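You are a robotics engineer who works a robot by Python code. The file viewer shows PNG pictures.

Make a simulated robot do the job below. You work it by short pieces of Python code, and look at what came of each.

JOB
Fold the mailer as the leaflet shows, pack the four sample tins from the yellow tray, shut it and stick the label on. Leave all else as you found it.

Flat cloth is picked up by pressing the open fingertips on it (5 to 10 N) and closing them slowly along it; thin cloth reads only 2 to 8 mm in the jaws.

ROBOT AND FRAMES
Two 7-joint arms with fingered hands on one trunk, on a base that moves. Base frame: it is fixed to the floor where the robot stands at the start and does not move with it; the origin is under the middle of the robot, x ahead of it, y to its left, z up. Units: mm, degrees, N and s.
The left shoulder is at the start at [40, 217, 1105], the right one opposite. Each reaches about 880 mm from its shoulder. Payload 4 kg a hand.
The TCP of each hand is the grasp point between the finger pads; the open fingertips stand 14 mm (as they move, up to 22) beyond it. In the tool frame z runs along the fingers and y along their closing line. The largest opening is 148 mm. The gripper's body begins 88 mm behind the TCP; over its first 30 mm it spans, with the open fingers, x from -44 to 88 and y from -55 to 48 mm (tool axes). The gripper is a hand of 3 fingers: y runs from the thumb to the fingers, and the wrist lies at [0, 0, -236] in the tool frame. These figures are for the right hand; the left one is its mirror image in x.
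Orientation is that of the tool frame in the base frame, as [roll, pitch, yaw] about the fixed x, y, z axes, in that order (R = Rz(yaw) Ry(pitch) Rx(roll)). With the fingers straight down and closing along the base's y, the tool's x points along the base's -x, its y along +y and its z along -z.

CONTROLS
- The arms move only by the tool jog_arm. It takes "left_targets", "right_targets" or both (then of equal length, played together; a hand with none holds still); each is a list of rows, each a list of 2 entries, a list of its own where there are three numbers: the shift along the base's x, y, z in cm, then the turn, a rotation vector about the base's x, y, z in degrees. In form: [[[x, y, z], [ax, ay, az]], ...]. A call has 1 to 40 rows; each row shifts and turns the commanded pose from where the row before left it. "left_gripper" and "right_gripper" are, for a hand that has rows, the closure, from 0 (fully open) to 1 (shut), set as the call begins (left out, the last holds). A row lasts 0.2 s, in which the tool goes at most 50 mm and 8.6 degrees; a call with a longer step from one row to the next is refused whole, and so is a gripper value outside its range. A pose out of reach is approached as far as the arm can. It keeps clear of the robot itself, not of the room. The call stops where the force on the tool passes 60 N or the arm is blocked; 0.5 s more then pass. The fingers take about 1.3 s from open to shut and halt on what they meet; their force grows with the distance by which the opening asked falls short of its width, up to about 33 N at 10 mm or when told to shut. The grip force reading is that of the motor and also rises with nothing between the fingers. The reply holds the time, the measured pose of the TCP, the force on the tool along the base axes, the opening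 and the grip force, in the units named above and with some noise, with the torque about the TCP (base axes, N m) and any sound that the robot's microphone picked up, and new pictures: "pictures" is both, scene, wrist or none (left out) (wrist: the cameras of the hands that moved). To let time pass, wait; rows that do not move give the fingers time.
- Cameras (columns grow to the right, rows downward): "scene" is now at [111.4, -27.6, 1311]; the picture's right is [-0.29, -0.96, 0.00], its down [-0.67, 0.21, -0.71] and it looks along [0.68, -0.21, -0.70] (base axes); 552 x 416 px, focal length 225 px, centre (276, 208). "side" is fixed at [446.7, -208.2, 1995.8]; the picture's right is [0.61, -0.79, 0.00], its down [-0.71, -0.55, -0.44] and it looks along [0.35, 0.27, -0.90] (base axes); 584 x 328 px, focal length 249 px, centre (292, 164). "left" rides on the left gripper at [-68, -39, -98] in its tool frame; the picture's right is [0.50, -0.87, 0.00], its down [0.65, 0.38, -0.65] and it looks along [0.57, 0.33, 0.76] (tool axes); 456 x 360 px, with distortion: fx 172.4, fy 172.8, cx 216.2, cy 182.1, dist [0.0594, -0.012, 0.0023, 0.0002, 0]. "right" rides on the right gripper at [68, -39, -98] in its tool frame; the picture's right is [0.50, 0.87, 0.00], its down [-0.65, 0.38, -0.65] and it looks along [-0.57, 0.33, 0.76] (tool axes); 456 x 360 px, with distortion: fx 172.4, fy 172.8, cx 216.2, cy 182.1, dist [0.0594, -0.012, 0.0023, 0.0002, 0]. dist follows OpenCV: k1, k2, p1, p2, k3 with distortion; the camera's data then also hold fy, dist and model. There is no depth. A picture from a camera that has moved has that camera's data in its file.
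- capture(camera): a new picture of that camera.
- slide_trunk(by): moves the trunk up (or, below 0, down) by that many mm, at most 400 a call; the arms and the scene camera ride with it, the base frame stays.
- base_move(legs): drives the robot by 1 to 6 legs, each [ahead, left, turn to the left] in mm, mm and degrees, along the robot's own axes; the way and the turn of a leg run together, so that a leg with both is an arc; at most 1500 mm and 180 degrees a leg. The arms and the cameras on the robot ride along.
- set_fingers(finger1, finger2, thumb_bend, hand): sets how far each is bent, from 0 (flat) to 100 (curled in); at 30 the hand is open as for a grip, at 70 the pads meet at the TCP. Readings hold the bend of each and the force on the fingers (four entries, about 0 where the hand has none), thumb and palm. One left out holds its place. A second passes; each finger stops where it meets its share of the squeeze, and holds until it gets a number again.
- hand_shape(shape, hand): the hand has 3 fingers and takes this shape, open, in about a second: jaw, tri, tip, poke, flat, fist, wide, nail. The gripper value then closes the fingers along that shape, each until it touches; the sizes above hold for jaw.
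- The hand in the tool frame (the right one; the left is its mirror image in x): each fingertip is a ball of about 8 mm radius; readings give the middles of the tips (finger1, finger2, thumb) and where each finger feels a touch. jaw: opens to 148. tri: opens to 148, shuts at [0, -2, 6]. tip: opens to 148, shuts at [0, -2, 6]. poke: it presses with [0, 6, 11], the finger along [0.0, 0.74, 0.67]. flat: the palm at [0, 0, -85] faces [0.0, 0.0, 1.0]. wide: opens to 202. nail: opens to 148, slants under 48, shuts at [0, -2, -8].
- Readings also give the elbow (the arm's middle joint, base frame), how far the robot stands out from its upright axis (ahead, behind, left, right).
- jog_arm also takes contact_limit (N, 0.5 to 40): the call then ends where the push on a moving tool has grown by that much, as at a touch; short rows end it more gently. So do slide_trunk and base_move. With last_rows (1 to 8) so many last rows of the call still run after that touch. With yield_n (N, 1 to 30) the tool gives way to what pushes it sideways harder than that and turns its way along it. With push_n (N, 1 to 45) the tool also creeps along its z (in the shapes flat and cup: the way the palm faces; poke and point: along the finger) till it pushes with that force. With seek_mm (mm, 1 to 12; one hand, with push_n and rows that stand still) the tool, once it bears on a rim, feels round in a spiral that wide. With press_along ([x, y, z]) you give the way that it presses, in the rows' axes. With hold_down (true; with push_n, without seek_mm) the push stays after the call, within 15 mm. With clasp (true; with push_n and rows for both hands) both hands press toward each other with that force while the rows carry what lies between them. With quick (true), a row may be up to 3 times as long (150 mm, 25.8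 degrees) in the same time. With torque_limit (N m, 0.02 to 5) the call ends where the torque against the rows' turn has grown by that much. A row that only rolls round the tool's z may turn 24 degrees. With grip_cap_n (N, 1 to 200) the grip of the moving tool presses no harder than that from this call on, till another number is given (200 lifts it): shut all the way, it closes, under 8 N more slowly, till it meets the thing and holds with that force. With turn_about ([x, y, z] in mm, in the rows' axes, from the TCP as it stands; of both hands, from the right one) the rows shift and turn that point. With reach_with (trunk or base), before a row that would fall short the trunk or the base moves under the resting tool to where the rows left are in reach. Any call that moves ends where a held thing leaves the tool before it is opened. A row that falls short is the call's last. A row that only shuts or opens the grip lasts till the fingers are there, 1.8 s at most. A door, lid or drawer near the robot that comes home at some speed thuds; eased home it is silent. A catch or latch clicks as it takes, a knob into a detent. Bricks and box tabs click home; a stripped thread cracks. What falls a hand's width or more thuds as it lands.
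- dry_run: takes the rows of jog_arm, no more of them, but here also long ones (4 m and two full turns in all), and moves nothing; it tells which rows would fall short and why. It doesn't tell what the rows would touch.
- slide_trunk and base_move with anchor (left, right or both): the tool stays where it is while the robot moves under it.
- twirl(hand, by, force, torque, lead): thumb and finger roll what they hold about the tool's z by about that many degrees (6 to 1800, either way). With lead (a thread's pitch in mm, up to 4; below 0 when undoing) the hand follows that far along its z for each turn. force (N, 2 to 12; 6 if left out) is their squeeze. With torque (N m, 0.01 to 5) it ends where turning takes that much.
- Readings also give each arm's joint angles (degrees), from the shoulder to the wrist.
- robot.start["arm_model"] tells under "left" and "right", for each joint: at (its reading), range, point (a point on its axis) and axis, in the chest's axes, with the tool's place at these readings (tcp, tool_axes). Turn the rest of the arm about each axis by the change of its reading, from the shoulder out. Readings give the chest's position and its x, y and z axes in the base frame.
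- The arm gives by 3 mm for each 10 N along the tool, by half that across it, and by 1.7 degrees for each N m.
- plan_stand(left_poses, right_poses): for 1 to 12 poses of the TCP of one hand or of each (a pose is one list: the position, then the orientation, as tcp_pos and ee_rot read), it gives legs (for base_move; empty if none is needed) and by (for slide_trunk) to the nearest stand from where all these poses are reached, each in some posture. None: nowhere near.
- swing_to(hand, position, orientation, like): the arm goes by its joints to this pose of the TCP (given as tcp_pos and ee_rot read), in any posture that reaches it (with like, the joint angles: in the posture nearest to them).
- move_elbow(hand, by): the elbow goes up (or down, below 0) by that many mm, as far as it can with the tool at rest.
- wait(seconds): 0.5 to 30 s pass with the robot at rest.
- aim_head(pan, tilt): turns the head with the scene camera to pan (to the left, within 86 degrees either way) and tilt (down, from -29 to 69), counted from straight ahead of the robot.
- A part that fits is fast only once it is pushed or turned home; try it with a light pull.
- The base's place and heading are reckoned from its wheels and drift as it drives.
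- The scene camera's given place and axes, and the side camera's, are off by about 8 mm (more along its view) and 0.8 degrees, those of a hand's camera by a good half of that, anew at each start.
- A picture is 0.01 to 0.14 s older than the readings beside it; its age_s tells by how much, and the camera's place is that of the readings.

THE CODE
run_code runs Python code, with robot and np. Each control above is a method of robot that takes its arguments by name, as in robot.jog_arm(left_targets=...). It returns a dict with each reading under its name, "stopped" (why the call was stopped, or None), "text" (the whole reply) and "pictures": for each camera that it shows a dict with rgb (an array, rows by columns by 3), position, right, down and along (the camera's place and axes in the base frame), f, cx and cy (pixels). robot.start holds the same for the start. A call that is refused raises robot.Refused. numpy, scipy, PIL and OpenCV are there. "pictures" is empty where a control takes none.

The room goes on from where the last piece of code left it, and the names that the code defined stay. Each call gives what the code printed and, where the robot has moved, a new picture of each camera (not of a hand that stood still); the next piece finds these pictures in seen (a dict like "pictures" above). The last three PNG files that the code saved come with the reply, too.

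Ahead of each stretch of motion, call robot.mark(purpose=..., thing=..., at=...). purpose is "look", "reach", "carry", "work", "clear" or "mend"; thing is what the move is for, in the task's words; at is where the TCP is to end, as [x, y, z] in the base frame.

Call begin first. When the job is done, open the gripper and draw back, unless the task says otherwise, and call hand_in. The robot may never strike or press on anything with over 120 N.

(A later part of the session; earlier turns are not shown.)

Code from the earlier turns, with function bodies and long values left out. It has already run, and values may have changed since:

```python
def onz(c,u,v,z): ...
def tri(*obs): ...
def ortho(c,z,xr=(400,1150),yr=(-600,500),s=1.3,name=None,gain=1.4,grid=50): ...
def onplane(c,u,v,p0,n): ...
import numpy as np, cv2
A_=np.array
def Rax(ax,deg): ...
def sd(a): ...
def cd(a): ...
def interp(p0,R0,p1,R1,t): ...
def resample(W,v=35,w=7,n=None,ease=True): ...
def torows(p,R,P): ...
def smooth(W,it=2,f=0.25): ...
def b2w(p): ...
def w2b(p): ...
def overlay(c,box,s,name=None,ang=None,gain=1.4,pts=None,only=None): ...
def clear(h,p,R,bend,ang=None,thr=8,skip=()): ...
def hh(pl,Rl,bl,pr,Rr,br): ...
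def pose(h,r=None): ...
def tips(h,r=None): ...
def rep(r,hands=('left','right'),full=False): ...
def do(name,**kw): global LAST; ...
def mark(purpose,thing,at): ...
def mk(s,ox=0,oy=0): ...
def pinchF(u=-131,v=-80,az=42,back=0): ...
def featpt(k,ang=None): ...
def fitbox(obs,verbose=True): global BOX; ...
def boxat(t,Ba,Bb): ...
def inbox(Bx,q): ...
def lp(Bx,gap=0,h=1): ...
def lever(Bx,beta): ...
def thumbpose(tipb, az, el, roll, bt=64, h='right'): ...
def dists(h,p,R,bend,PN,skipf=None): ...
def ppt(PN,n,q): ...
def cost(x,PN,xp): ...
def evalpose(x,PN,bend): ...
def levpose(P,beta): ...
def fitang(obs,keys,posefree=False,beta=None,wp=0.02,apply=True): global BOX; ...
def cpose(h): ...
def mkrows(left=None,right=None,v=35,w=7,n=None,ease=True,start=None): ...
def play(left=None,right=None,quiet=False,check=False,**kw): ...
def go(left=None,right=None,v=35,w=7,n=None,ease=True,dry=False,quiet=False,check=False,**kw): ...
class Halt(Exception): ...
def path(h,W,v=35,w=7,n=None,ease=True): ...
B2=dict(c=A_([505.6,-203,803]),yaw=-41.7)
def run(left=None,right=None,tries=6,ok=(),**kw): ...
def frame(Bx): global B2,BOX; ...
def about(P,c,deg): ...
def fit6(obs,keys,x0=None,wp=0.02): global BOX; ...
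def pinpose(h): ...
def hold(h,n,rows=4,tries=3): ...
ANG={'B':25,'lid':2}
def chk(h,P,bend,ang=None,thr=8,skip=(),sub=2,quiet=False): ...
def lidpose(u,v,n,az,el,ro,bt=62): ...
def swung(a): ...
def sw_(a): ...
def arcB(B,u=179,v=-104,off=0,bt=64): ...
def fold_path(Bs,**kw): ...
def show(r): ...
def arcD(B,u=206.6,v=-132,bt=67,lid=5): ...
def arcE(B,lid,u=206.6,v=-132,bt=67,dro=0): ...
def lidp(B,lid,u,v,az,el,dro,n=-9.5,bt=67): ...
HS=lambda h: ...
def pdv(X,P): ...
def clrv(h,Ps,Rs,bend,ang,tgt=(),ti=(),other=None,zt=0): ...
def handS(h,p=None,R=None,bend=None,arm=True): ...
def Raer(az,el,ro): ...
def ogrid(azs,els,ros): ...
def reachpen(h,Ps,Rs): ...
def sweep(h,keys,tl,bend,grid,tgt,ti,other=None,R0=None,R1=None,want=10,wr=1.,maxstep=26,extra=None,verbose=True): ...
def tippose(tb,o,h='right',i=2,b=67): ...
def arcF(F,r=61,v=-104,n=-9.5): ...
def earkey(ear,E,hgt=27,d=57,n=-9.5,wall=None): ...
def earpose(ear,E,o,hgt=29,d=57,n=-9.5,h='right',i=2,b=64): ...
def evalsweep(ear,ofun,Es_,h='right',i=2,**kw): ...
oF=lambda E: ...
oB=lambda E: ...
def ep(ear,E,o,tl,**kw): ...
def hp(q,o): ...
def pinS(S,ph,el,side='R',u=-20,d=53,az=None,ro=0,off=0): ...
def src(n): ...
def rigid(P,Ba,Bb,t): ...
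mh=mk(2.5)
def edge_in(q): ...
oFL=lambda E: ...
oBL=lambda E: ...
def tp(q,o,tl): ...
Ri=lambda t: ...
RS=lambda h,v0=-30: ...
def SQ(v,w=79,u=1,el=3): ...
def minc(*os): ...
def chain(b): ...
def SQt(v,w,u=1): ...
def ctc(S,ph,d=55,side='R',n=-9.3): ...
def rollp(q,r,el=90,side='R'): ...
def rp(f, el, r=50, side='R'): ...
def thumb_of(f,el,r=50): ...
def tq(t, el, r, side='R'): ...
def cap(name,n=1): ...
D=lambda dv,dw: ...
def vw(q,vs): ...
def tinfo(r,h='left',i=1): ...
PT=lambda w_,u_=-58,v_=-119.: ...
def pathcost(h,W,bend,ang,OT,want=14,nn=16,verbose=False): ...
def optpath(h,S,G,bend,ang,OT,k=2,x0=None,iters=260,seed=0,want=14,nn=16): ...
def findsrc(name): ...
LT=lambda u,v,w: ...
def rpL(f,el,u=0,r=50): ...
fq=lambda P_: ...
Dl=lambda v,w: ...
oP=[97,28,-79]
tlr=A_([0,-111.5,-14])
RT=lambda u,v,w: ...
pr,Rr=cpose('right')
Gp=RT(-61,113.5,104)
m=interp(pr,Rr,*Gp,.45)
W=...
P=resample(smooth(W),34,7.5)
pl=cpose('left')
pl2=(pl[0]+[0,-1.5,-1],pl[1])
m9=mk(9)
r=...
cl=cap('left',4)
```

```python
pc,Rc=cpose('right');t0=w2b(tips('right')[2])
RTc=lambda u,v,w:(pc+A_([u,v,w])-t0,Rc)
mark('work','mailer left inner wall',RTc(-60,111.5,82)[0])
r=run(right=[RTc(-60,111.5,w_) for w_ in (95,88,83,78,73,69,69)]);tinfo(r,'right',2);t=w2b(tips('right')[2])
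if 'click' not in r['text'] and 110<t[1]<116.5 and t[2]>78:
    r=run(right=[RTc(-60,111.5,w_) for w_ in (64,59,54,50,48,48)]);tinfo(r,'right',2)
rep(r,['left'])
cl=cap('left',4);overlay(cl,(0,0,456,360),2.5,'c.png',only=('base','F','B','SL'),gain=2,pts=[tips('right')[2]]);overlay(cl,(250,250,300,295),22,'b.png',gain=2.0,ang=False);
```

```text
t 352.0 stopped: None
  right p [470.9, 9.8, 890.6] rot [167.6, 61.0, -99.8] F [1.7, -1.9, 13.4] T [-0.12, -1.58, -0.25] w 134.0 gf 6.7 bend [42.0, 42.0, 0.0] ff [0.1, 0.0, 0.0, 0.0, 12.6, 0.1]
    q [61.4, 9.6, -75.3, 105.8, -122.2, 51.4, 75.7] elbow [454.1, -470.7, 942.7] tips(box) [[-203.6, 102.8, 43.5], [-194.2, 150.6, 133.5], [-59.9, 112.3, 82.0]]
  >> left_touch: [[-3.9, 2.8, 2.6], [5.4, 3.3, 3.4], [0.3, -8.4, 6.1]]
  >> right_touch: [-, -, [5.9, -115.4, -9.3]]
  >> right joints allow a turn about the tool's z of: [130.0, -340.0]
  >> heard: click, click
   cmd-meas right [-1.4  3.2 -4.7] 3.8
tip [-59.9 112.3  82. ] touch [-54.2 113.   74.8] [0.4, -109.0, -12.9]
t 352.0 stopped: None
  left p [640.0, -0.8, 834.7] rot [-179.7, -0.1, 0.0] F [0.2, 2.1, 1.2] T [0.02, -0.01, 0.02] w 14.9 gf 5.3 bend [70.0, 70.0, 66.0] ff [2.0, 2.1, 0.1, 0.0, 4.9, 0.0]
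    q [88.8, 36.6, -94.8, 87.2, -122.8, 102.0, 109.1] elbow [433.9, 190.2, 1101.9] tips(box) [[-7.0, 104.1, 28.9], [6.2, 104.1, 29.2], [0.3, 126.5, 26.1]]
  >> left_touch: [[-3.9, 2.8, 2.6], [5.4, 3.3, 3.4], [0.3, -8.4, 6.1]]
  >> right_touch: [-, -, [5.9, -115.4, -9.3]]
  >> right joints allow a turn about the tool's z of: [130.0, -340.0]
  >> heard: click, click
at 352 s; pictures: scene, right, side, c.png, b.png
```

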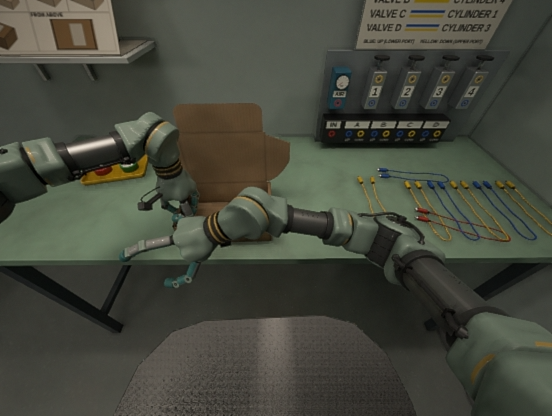

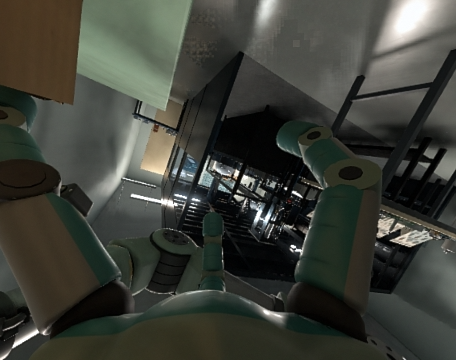

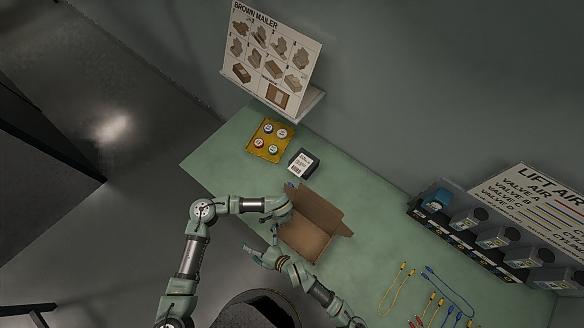

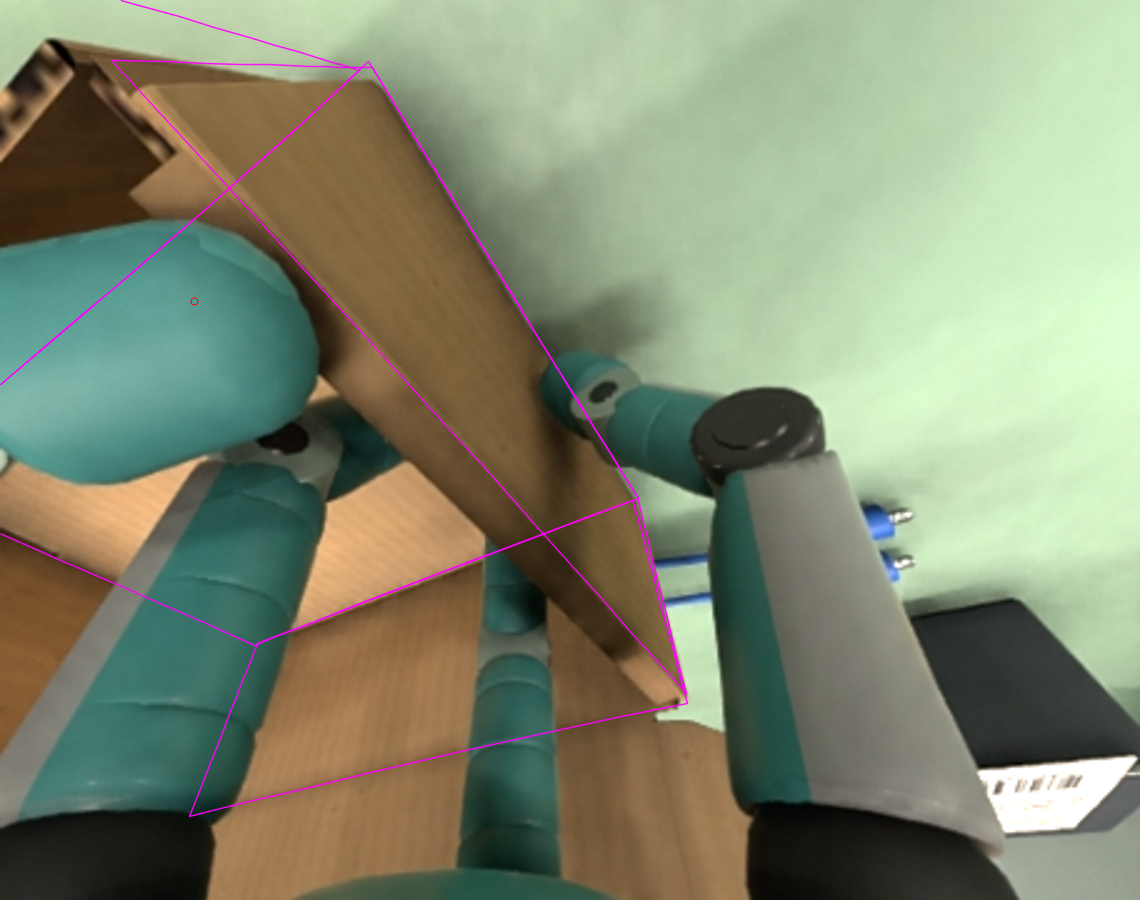

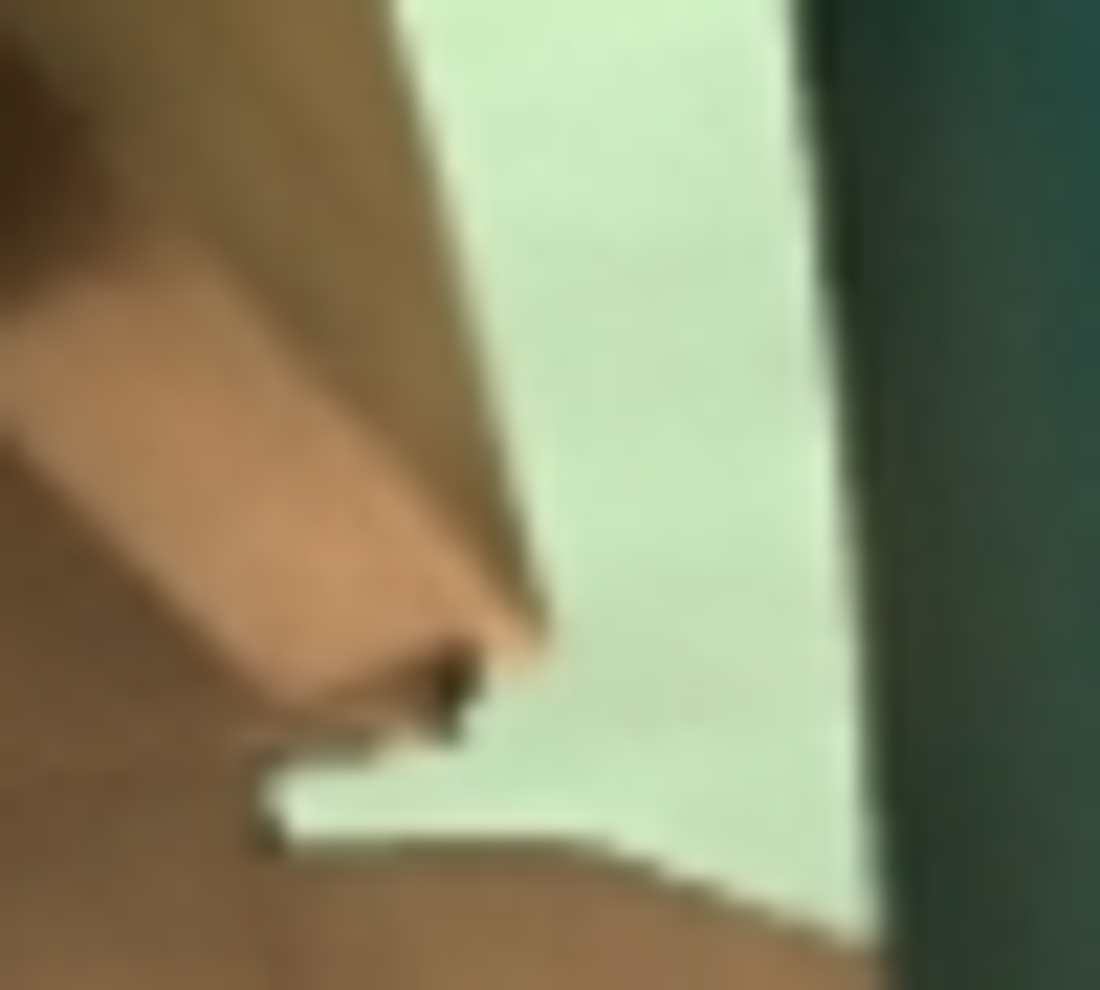

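```python
cs=cap('scene',4);cd_=cap('side',8)
print('foot L',[onz(cs,*q,20).round() for q in ((122,331),(100,310),(60,285))],'foot R',[onz(cs,*q,20).round() for q in ((428,326),(445,308))])
for z in (200,300,400): print('platform',z,[onz(cs,*q,z).round() for q in ((186,317),(352,318),(150,350),(130,400),(410,400))])
overlay(cd_,(238,108,330,190),12,'d.png',ang=False,gain=1.5)
overlay(cs,(0,230,552,416),2,'s.png',ang=False,gain=2.5);
ortho(cd_,847,xr=(780,1120),yr=(20,480),s=2.4,name='o.png');
```

```text
foot L [array([586., 549.,  20.]), array([698., 714.,  20.]), array([ 854., 1021.,   20.])] foot R [array([  540., -1047.,    20.]), array([  626., -1188.,    20.])]
platform 200 [array([580., 169., 200.]), array([ 542., -598.,  200.]), array([453., 291., 200.]), array([293., 310., 200.]), array([ 247., -735.,  200.])]
platform 300 [array([546., 133., 300.]), array([ 512., -565.,  300.]), array([431., 244., 300.]), array([285., 261., 300.]), array([ 243., -689.,  300.])]
platform 400 [array([512.,  97., 400.]), array([ 482., -531.,  400.]), array([409., 197., 400.]), array([277., 213., 400.]), array([ 240., -643.,  400.])]
at 352 s; pictures: d.png, s.png, o.png
```

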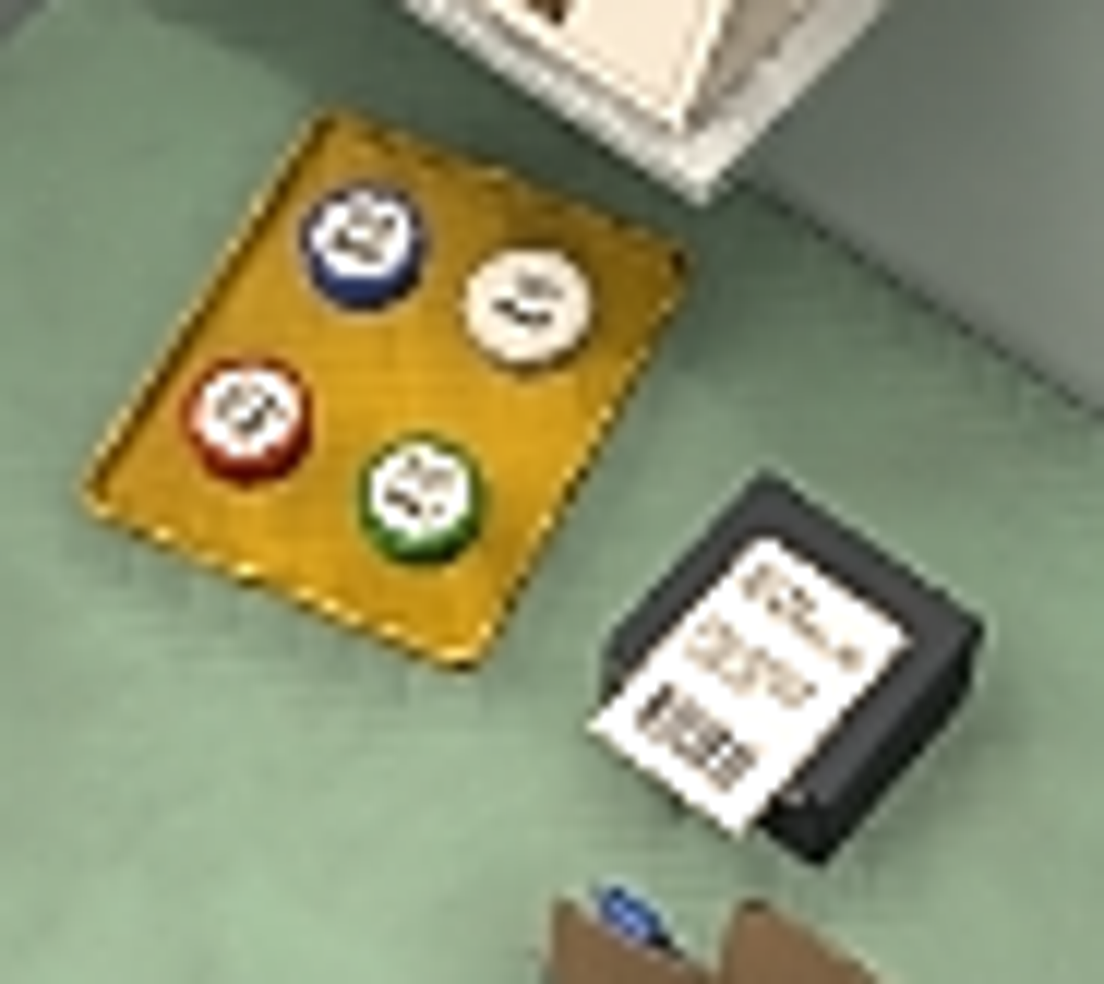

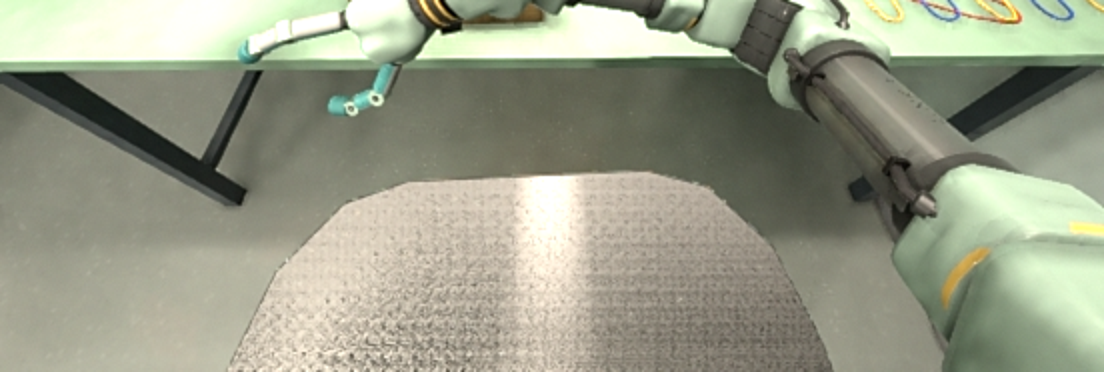

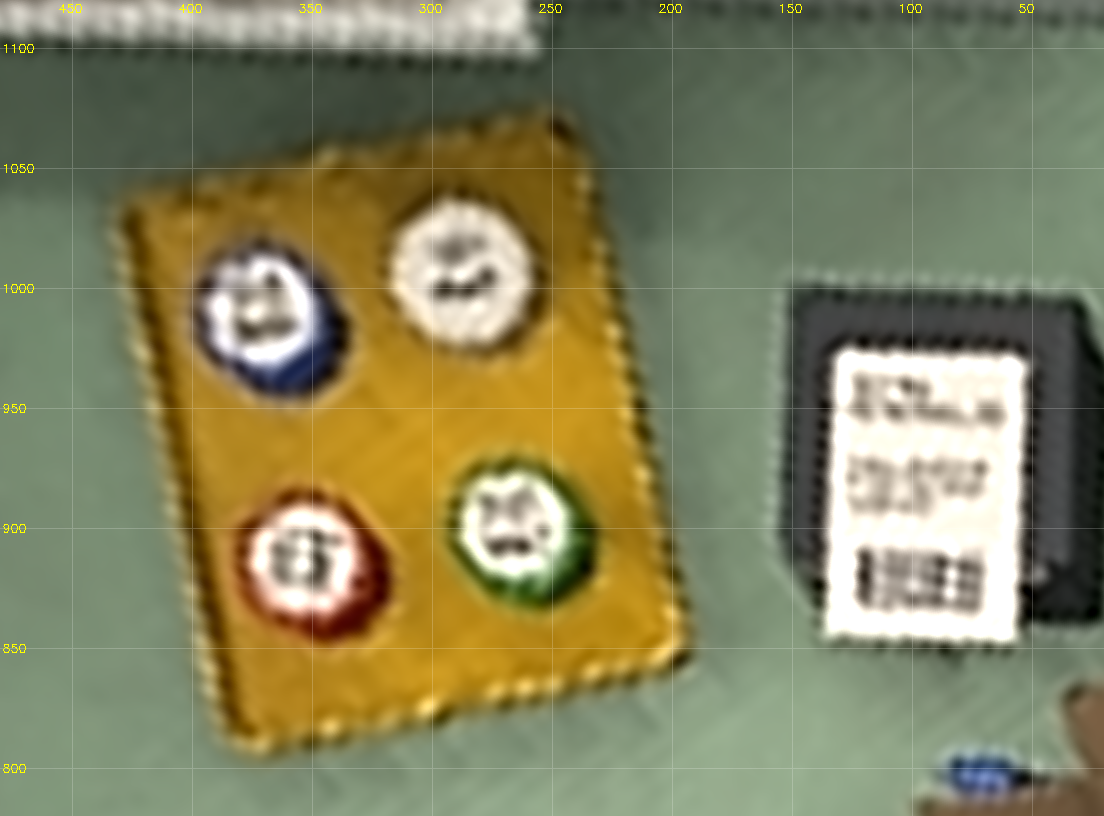

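```python
overlay(cs,(0,0,210,200),5.5,'s.png',ang=False,gain=1.7)
overlay(cd_,(210,0,340,140),8,'d.png',ang=False,gain=1.4);
```

```text
at 352 s; pictures: s.png, d.png
```

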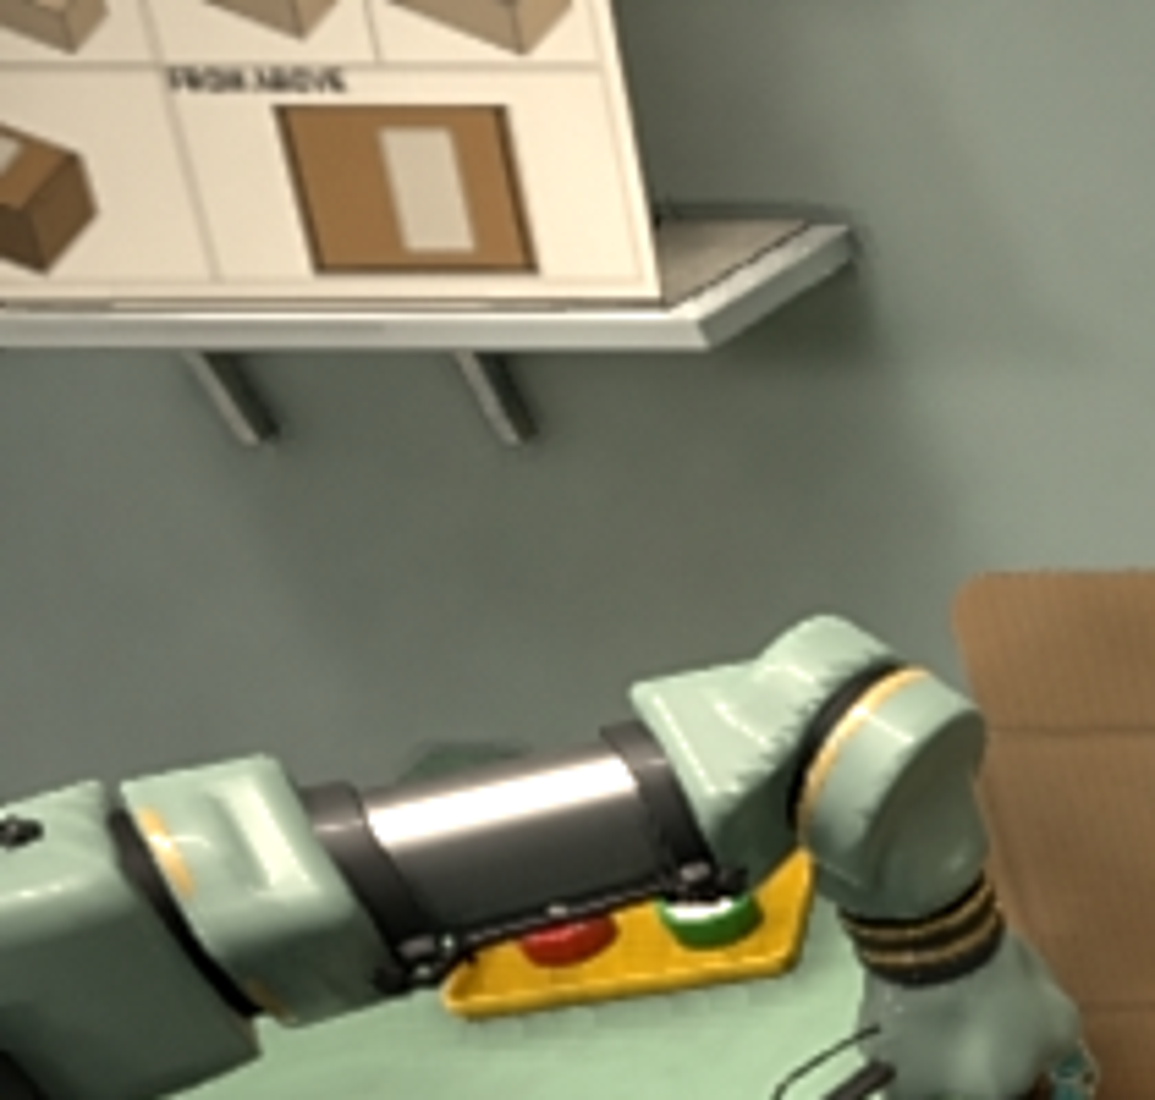

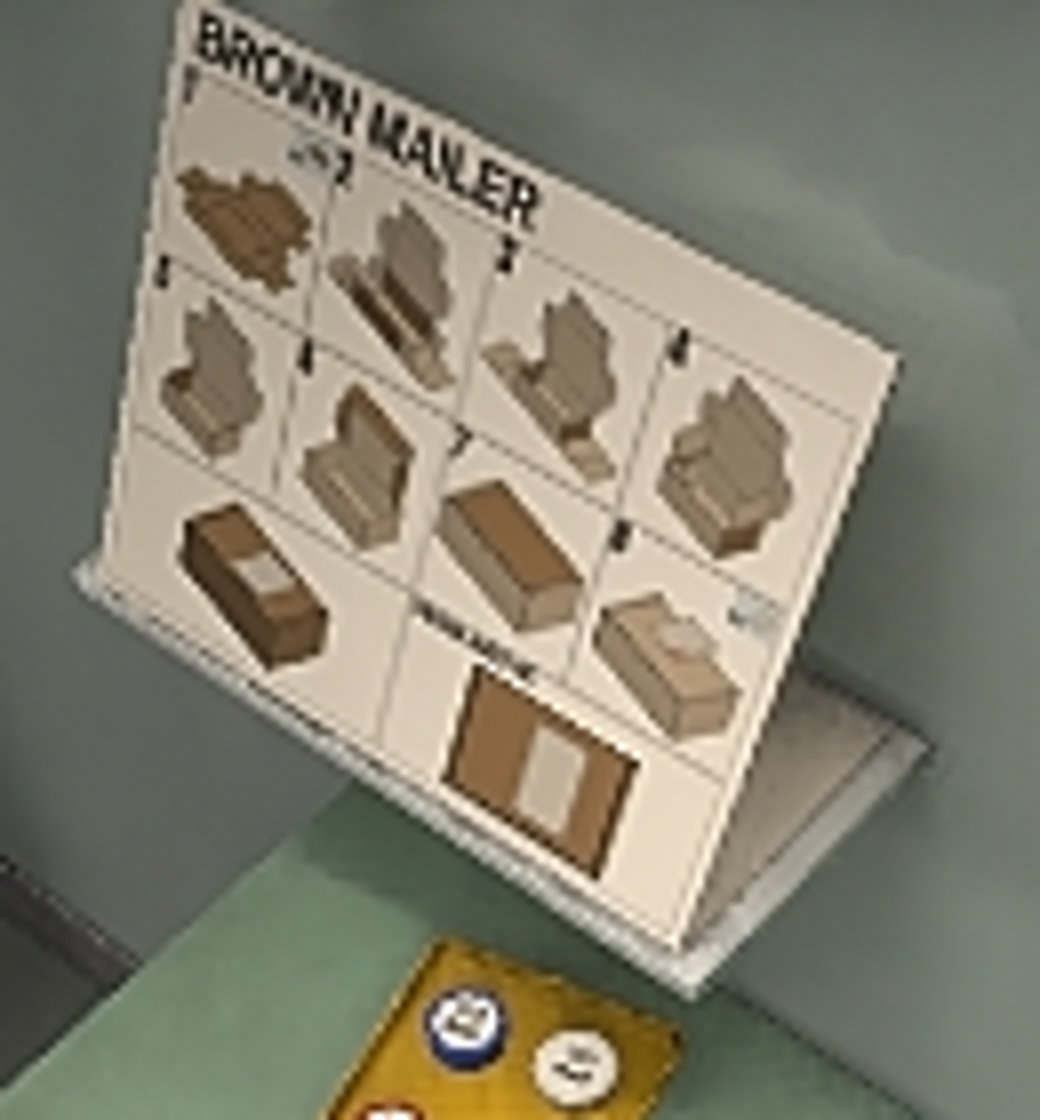

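```python
m1=mk(5.5);m2=mk(8,210,0);m3=mk(12,238,108)
print('shelf front bottom',tri((cs,*m1(705,349)),(cd_,*m2(692,998))))
print('shelf front top',tri((cs,*m1(697,318)),(cd_,*m2(688,985))))
print('shelf back top',tri((cs,*m1(848,226)),(cd_,*m2(930,745))))
print('leaflet corner',tri((cs,*m1(660,298)),(cd_,*m2(681,952))))
print('tray FL',tri((cs,*m1(452,1003)),(cd_,*m3(88,500))),'tray FR',tri((cs,*m1(795,960)),(cd_,*m3(470,665))))
for n_,q in (('red',(247,408)),('green',(421,485)),('blue',(362,232)),('white',(528,300))):
    print(n_,[onz(cd_,*m3(*q),z).round(1) for z in (825,835,845)])
print('green top',tri((cs,*m1(708,908)),(cd_,*m3(421,485))))
# leaflet, from above: label place
Q=[m1(*q) for q in ((275,105),(504,105),(538,274),(317,274))];Lq=[m1(*q) for q in ((379,128),(449,128),(476,252),(406,253))]
Hh=cv2.getPerspectiveTransform(np.float32(Q),np.float32([[0,1],[1,1],[1,0],[0,0]]))
print(cv2.perspectiveTransform(np.float32([Lq]),Hh)[0].round(3))
Q=[m2(*q) for q in ((477,662),(639,765),(599,882),(441,777))];Lq=[m2(*q) for q in ((538,722),(586,752),(562,838),(513,806))]
Hh=cv2.getPerspectiveTransform(np.float32(Q),np.float32([[0,1],[1,1],[1,0],[0,0]]))
print(cv2.perspectiveTransform(np.float32([Lq]),Hh)[0].round(3))
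```

```text
shelf front bottom (array([ 937.5,  143.6, 1131. ]), [1.0, 1.0])
shelf front top (array([ 935.8,  142.7, 1144.5]), [1.0, 1.0])
shelf back top (array([1142.5,  133.6, 1145.5]), [1.9, 1.9])
leaflet corner (array([ 945.5,  158.1, 1150.7]), [2.0, 2.0])
tray FL (array([819.9, 395.2, 816.8]), [0.5, 0.5]) tray FR (array([860.1, 206.5, 812.3]), [1.0, 1.0])
red [array([896.4, 365.4, 825. ]), array([892.6, 360.5, 835. ]), array([888.8, 355.6, 845. ])]
green [array([912.6, 276.7, 825. ]), array([908.6, 272.5, 835. ]), array([904.6, 268.4, 845. ])]
blue [array([1002.2,  384.4,  825. ]), array([997.5, 379.4, 835. ]), array([992.7, 374.3, 845. ])]
white [array([1019.1,  298.8,  825. ]), array([1014.2,  294.4,  835. ]), array([1009.3,  290.1,  845. ])]
green top (array([916.7, 281.2, 814.5]), [0.3, 0.3])
[[0.4 0.9]
 [0.7 0.9]
 [0.7 0.1]
 [0.4 0.1]]
[[0.4 0.9]
 [0.7 0.9]
 [0.7 0.1]
 [0.4 0.1]]
at 352 s; pictures: none, as the robot has not moved
```

```python
W_=pose('left')[0]+[0,0,236];print(W_)
print('wrist top',onplane(cs,*m1(828,615),W_,[1,0,0]).round(),onplane(cs,*m1(635,685),W_-[40,0,0],[1,0,0]).round(),onplane(cs,*m1(985,720),W_,[1,0,0]).round())
overlay(cd_,(180,180,400,328),5,'d.png',ang=False,gain=2.6,pts=[[82+d,-217,z] for d,z in ((276,250),(150,800),(200,800),(150,1200))]+[W_])
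print(robot.start['text'][:2500] if 'text' in robot.start else list(robot.start))
```

```text
[ 640.    -0.8 1070.7]
wrist top [ 640.  -12. 1123.] [ 600.   37. 1119.] [ 640.  -53. 1084.]
clock: 0.0
left_tcp_pos: [549.5, 67.7, 945.8]
left_ee_rot: [180.0, 0.0, 179.9]
left_force: [0.7, 0.1, 1.2]
left_wrist_torque: [-0.03, -0.02, 0.03]
left_grip_width: 147.7
left_finger_force: 0.0
left_shape: jaw
left_bend: [30.0, 30.0, 30.0]
left_finger forces: [0.0, 0.0, 0.0, 0.0, 0.0, 0.0]
left_fingertips: [[-70.8, 40.9, 5.8], [71.0, 40.9, 5.9], [0.1, -81.8, 5.9]]
left_joint angles: [102.5, 18.0, -95.9, 80.7, -113.3, 109.3, -63.1]
left_elbow: [391.0, 301.5, 1178.1]
right_tcp_pos: [376.2, -251.5, 969.0]
right_ee_rot: [180.0, 0.0, 180.0]
right_force: [0.0, 0.5, 0.7]
right_wrist_torque: [-0.01, -0.02, 0.01]
right_grip_width: 147.8
right_finger_force: 0.1
right_shape: jaw
right_bend: [30.0, 30.0, 30.0]
right_finger forces: [0.1, 0.1, 0.0, 0.0, 0.0, 0.0]
right_fingertips: [[71.2, 41.4, 6.4], [-71.7, 40.4, 5.5], [-0.4, -81.4, 5.9]]
right_joint angles: [91.5, 54.5, -69.6, 127.3, -126.6, 135.3, 114.3]
right_elbow: [275.3, -494.5, 1123.6]
trunk travel left (down, up): [-275.0, 231.0]
robot x, y, heading: [4.0, -0.9, -0.2]
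stands out: [645.0, 276.0, 369.0, 570.0]
chest position: [5.3, -2.0, 1104.6]
chest axes: [[1.0, 0.0, -0.0046], [0.0, 1.0, 0.001], [0.0046, -0.001, 1.0]]
head pan, tilt: [-17.1, 44.3]
at 352 s; pictures: d.png
```

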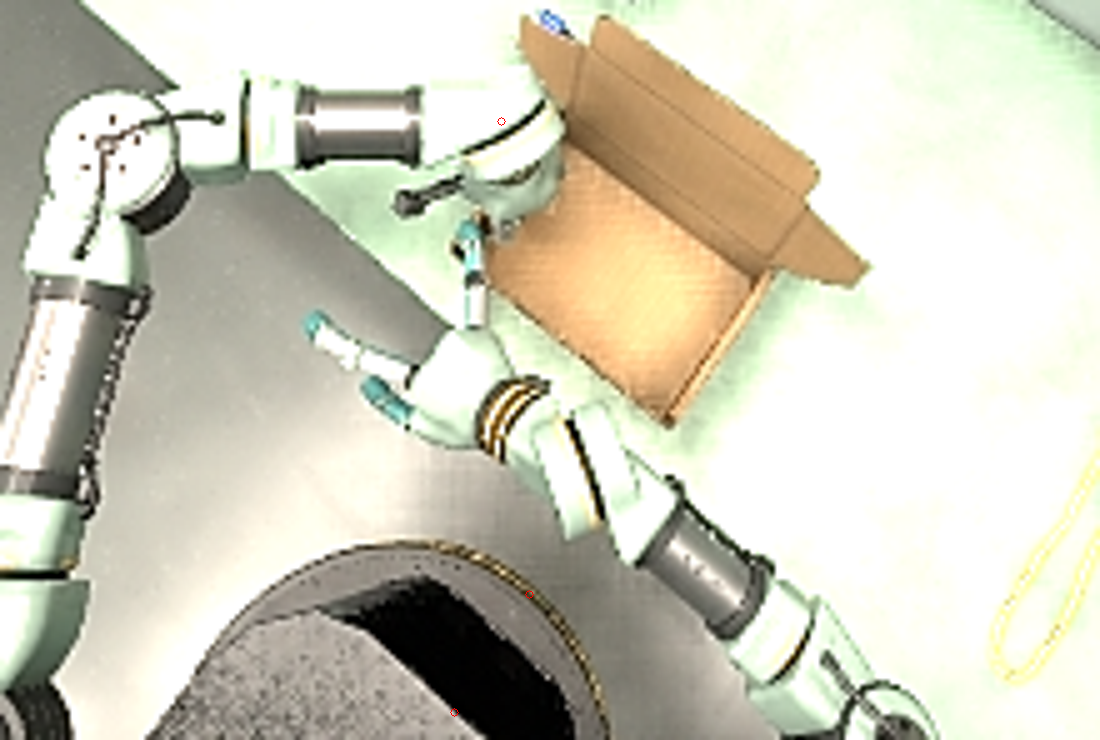

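```python
frame(dict(c=A_([642,-112.5,803.]),yaw=0.));BOX0=dict(B2)
def Rlean(yaw,lean=14,ldir=180):
    """vertical left hand with tool y toward azimuth yaw, its wrist leaning toward azimuth ldir"""
    R=Rax([0,0,1],yaw+90)@A_([[1.,0,0],[0,-1,0],[0,0,-1]])
    return Rax([-sd(ldir),cd(ldir),0],lean)@R
print(Rlean(-90,0).round(2),(-Rlean(-90)[:,2]).round(2))
dB=A_([295,55,0.])-A_([82.4,-216.7,0])
pl,Rl=cpose('left');GL=(A_([845,352,915.])-dB,Rlean(-100,16))
WL=[(pl,Rl),(pl+[0,0,75],Rl),(pl+[-6,25,100],interp(pl,Rl,*GL,.4)[1]),GL]
pr,Rr=cpose('right');U=[(pr+[0,0,dz],Rr) for dz in (8,22,36)]
GR=(A_([82+385,-217-460,965.]),Raer(50,32,-85))
WR=[U[-1],(U[-1][0]+[-22,-50,22],Rr),(A_([440,-300,965.]),interp(pr,Rr,*GR,.3)[1]),GR]
PR=resample(smooth(WR),45,7.5);n=len(PR)
PL=[(pl,Rl)]*2+resample(smooth(WL),22,6);PL+=[PL[-1]]*(n-len(PL));print(n,len(PL))
chk('left',PL[2:],(48,48,48),thr=14);chk('right',PR,(42,42,30),thr=20)
print([hh(*a,(48,48,48),*b_,(42,42,10))[0] for a,b_ in zip(PL,PR)])
print(robot.dry_run(left_targets=torows(pl,Rl,[(pl,Rl)]*3+PL),right_targets=torows(pr,Rr,U+PR))['text'])
chk('left',[(GL[0]+dB*t,GL[1]) for t in np.linspace(0,1,10)],(48,48,48),thr=40);chk('right',[(GR[0]+dB*t,GR[1]) for t in np.linspace(0,1,10)],(54,54,54),thr=80)
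```

```text
[[ 1.  0.  0.]
 [ 0. -1.  0.]
 [ 0.  0. -1.]] [-0.2  0.   1. ]
17 17
  chk left 15 {'IL:tip0': (12.6, 2.5), 'IL:tip1': (13.2, 2.5), 'IL:f0.2': (13.7, 2.0), 'IL:f1.2': (13.8, 2.0)}
  chk right 17 {}
[24, 42, 74, 112, 155, 204, 250, 298, 352, 398, 441, 480, 520, 560, 601, 642, 663]
every row is in reach
left fingertips at the last pose, as now bent (base frame): [[625.0, 73.0, 910.0], [638.0, 71.0, 913.0], [636.0, 94.0, 910.0]]
right fingertips at the last pose, as now bent (base frame): [[427.0, -672.0, 918.0], [469.0, -637.0, 1005.0], [538.0, -761.0, 962.0]]
  chk left 10 {'DL:f1.1': (34.6, 1.5), 'DL:f1.2': (34.8, 1.0), 'DL:tip1': (35.8, 1.0)}
  chk right 10 {}
at 352 s; pictures: scene, side
```

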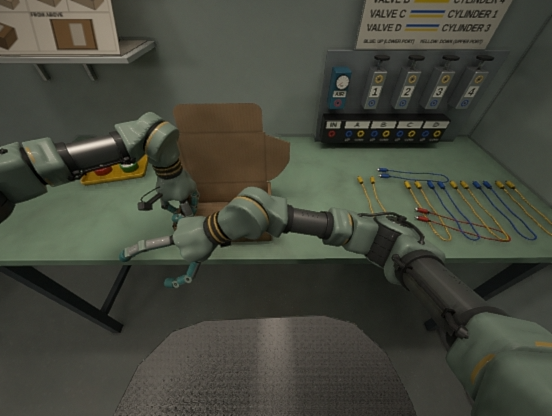

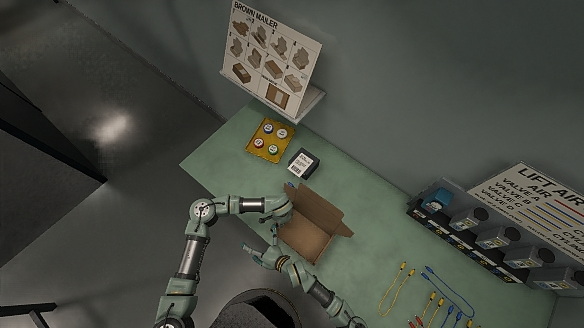

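```python
mark('clear','mailer',GR[0])
r=run(right=U,quiet=True)
r=run(left=PL,right=PR,left_gripper=0.42,right_gripper=0.6,grip_cap_n=200,check=True)
cs=cap('scene',4);cd_=cap('side',4)
overlay(cs,(110,70,350,290),4.8,'s.png')
if r['stopped'] is None and abs(r['left_force'][2])<3:
    mark('reach','red sample tin',GL[0]+dB)
    r=do('base_move',legs=[[float(dB[0]),float(dB[1]),0]]);CMD={};rep(r);print(r['robot x, y, heading'])
    cs2=cap('scene',4);cd_=cap('side',4);cl=cap('left',4)
    overlay(cl,(0,0,456,360),2.5,'c.png',ang=False,gain=1.6)
```

```text
t 357.9 stopped: None
  left p [630.8, 79.0, 915.6] rot [-176.9, -15.8, -10.5] F [-1.1, -0.6, -0.3] T [0.01, 0.0, 0.03] w 84.2 gf 0.0 bend [47.0, 47.0, 47.0] ff [0.0, 0.0, 0.1, 0.0, 0.0, 0.1]
    q [96.5, 54.1, -93.0, 104.9, -128.2, 97.3, 102.1] elbow [365.7, 274.6, 1135.5] tips(box) [[-56.0, 173.9, 93.4], [28.0, 159.2, 117.9], [-1.8, 241.3, 109.0]]
  right p [466.5, -679.0, 961.3] rot [172.1, 57.6, -139.7] F [0.4, -0.2, -0.6] T [0.02, 0.03, 0.01] w 58.0 gf 0.0 bend [54.0, 54.0, 54.0] ff [0.1, 0.0, 0.0, 0.0, 0.1, 0.0]
    q [51.1, 107.3, -68.2, 104.6, -35.5, 56.0, -5.7] elbow [67.3, -793.9, 1171.9] tips(box) [[-199.4, -561.1, 129.6], [-172.8, -538.1, 184.0], [-144.7, -587.4, 152.6]]
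  >> left joints allow a turn about the tool's z of: [280.0, -90.0]
  >> right joints allow a turn about the tool's z of: [270.0, -180.0]
   cmd-meas left [ 1.6  1.3 -0.6] 0.2
   cmd-meas right [0.5 2.  3.7] 0.4
t 360.6 stopped: None
  left p [840.7, 354.3, 914.5] rot [-177.0, -15.7, -10.1] F [0.1, 0.1, 0.4] T [-0.01, 0.0, 0.02] w 84.2 gf 0.0 bend [47.0, 47.0, 47.0] ff [0.0, 0.0, 0.0, 0.0, 0.1, 0.0]
    q [96.4, 54.0, -93.0, 104.8, -128.1, 97.3, 102.0] elbow [571.1, 551.0, 1133.8] tips(box) [[154.0, 448.9, 92.4], [238.1, 434.7, 116.7], [207.8, 516.6, 107.9]]
  right p [678.7, -403.3, 961.7] rot [172.5, 57.3, -139.1] F [0.2, 0.6, 1.0] T [0.0, -0.01, 0.01] w 58.0 gf 0.1 bend [54.0, 54.0, 54.0] ff [0.1, 0.0, 0.0, 0.0, 0.0, 0.0]
    q [50.9, 107.3, -68.0, 104.8, -35.7, 55.8, -5.4] elbow [280.2, -518.0, 1172.5] tips(box) [[12.7, -285.7, 130.0], [39.3, -262.2, 184.2], [67.6, -311.6, 153.1]]
[295.5, 54.1, 0.2]
at 361 s; pictures: scene, right, left, side, s.png, c.png
```

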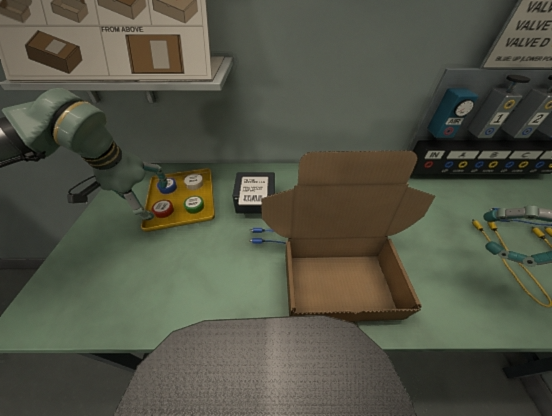

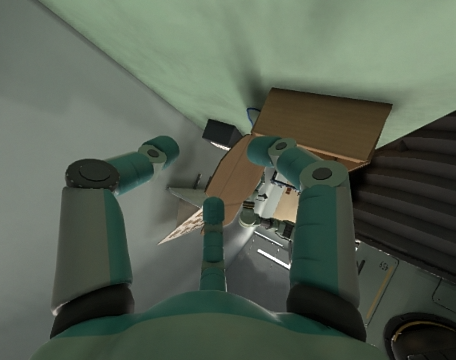

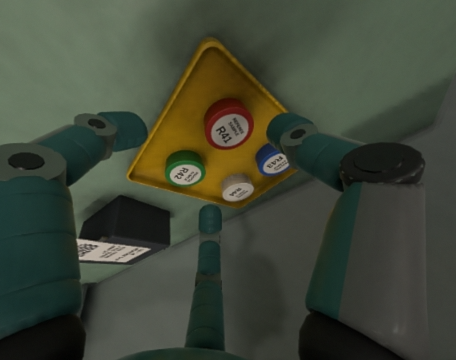

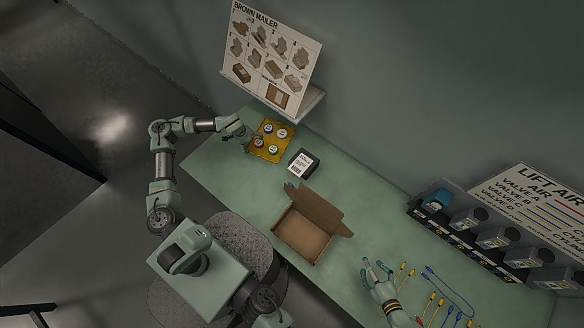

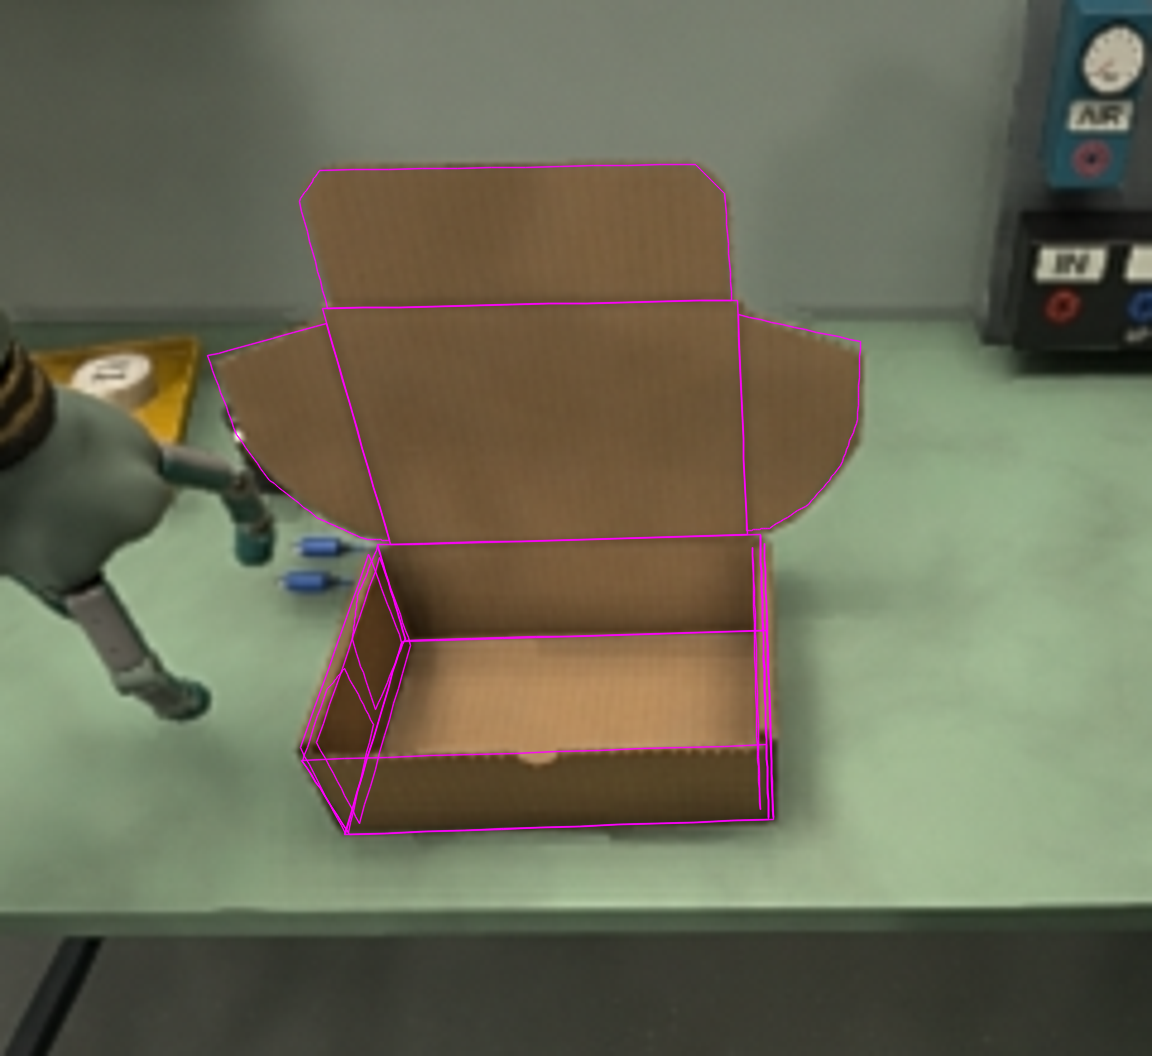

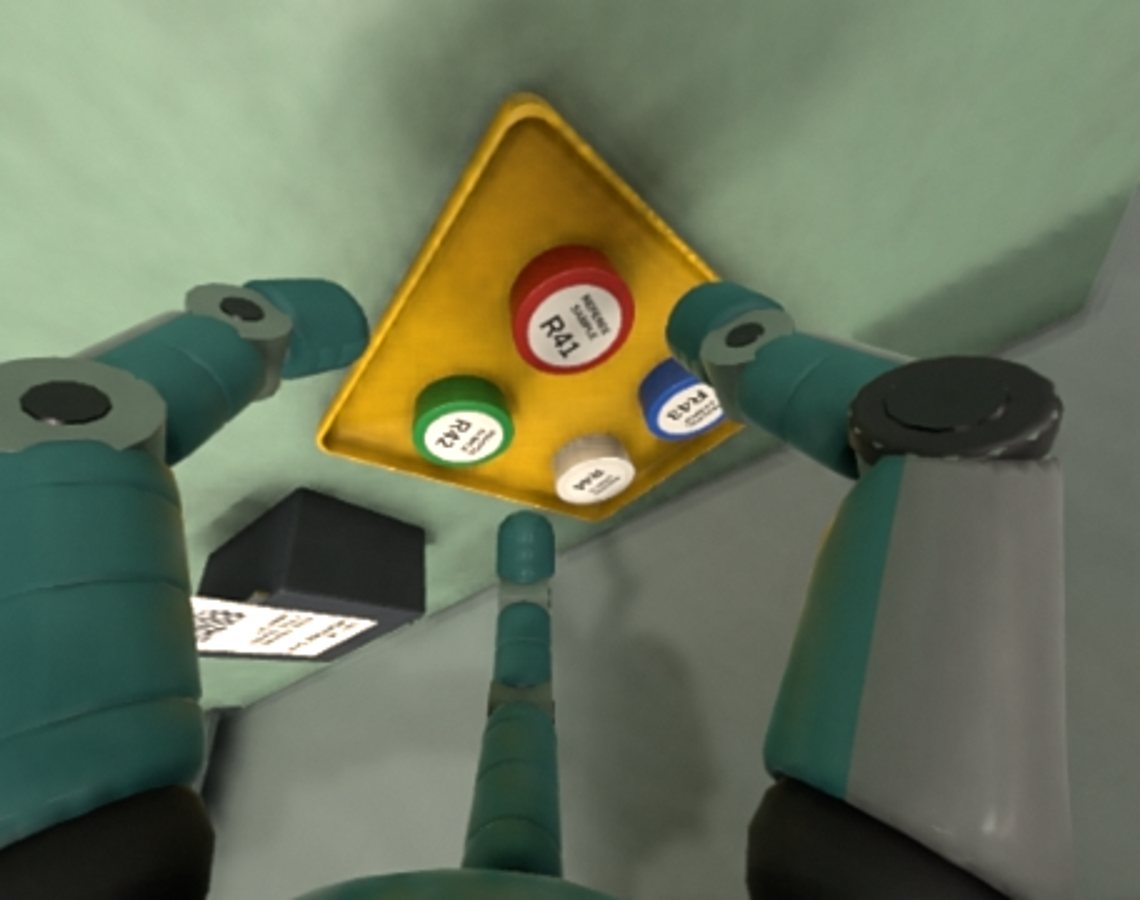

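```python
cs=cap('scene',8);cl=cap('left',8)
overlay(cl,(150,85,310,215),7,'c.png',ang=False,gain=1.8)
overlay(cs,(130,160,290,250),7,'a.png',ang=False,gain=1.5)
overlay(cs,(250,140,450,330),5.6,'s.png');
```

```text
at 361 s; pictures: c.png, a.png, s.png
```

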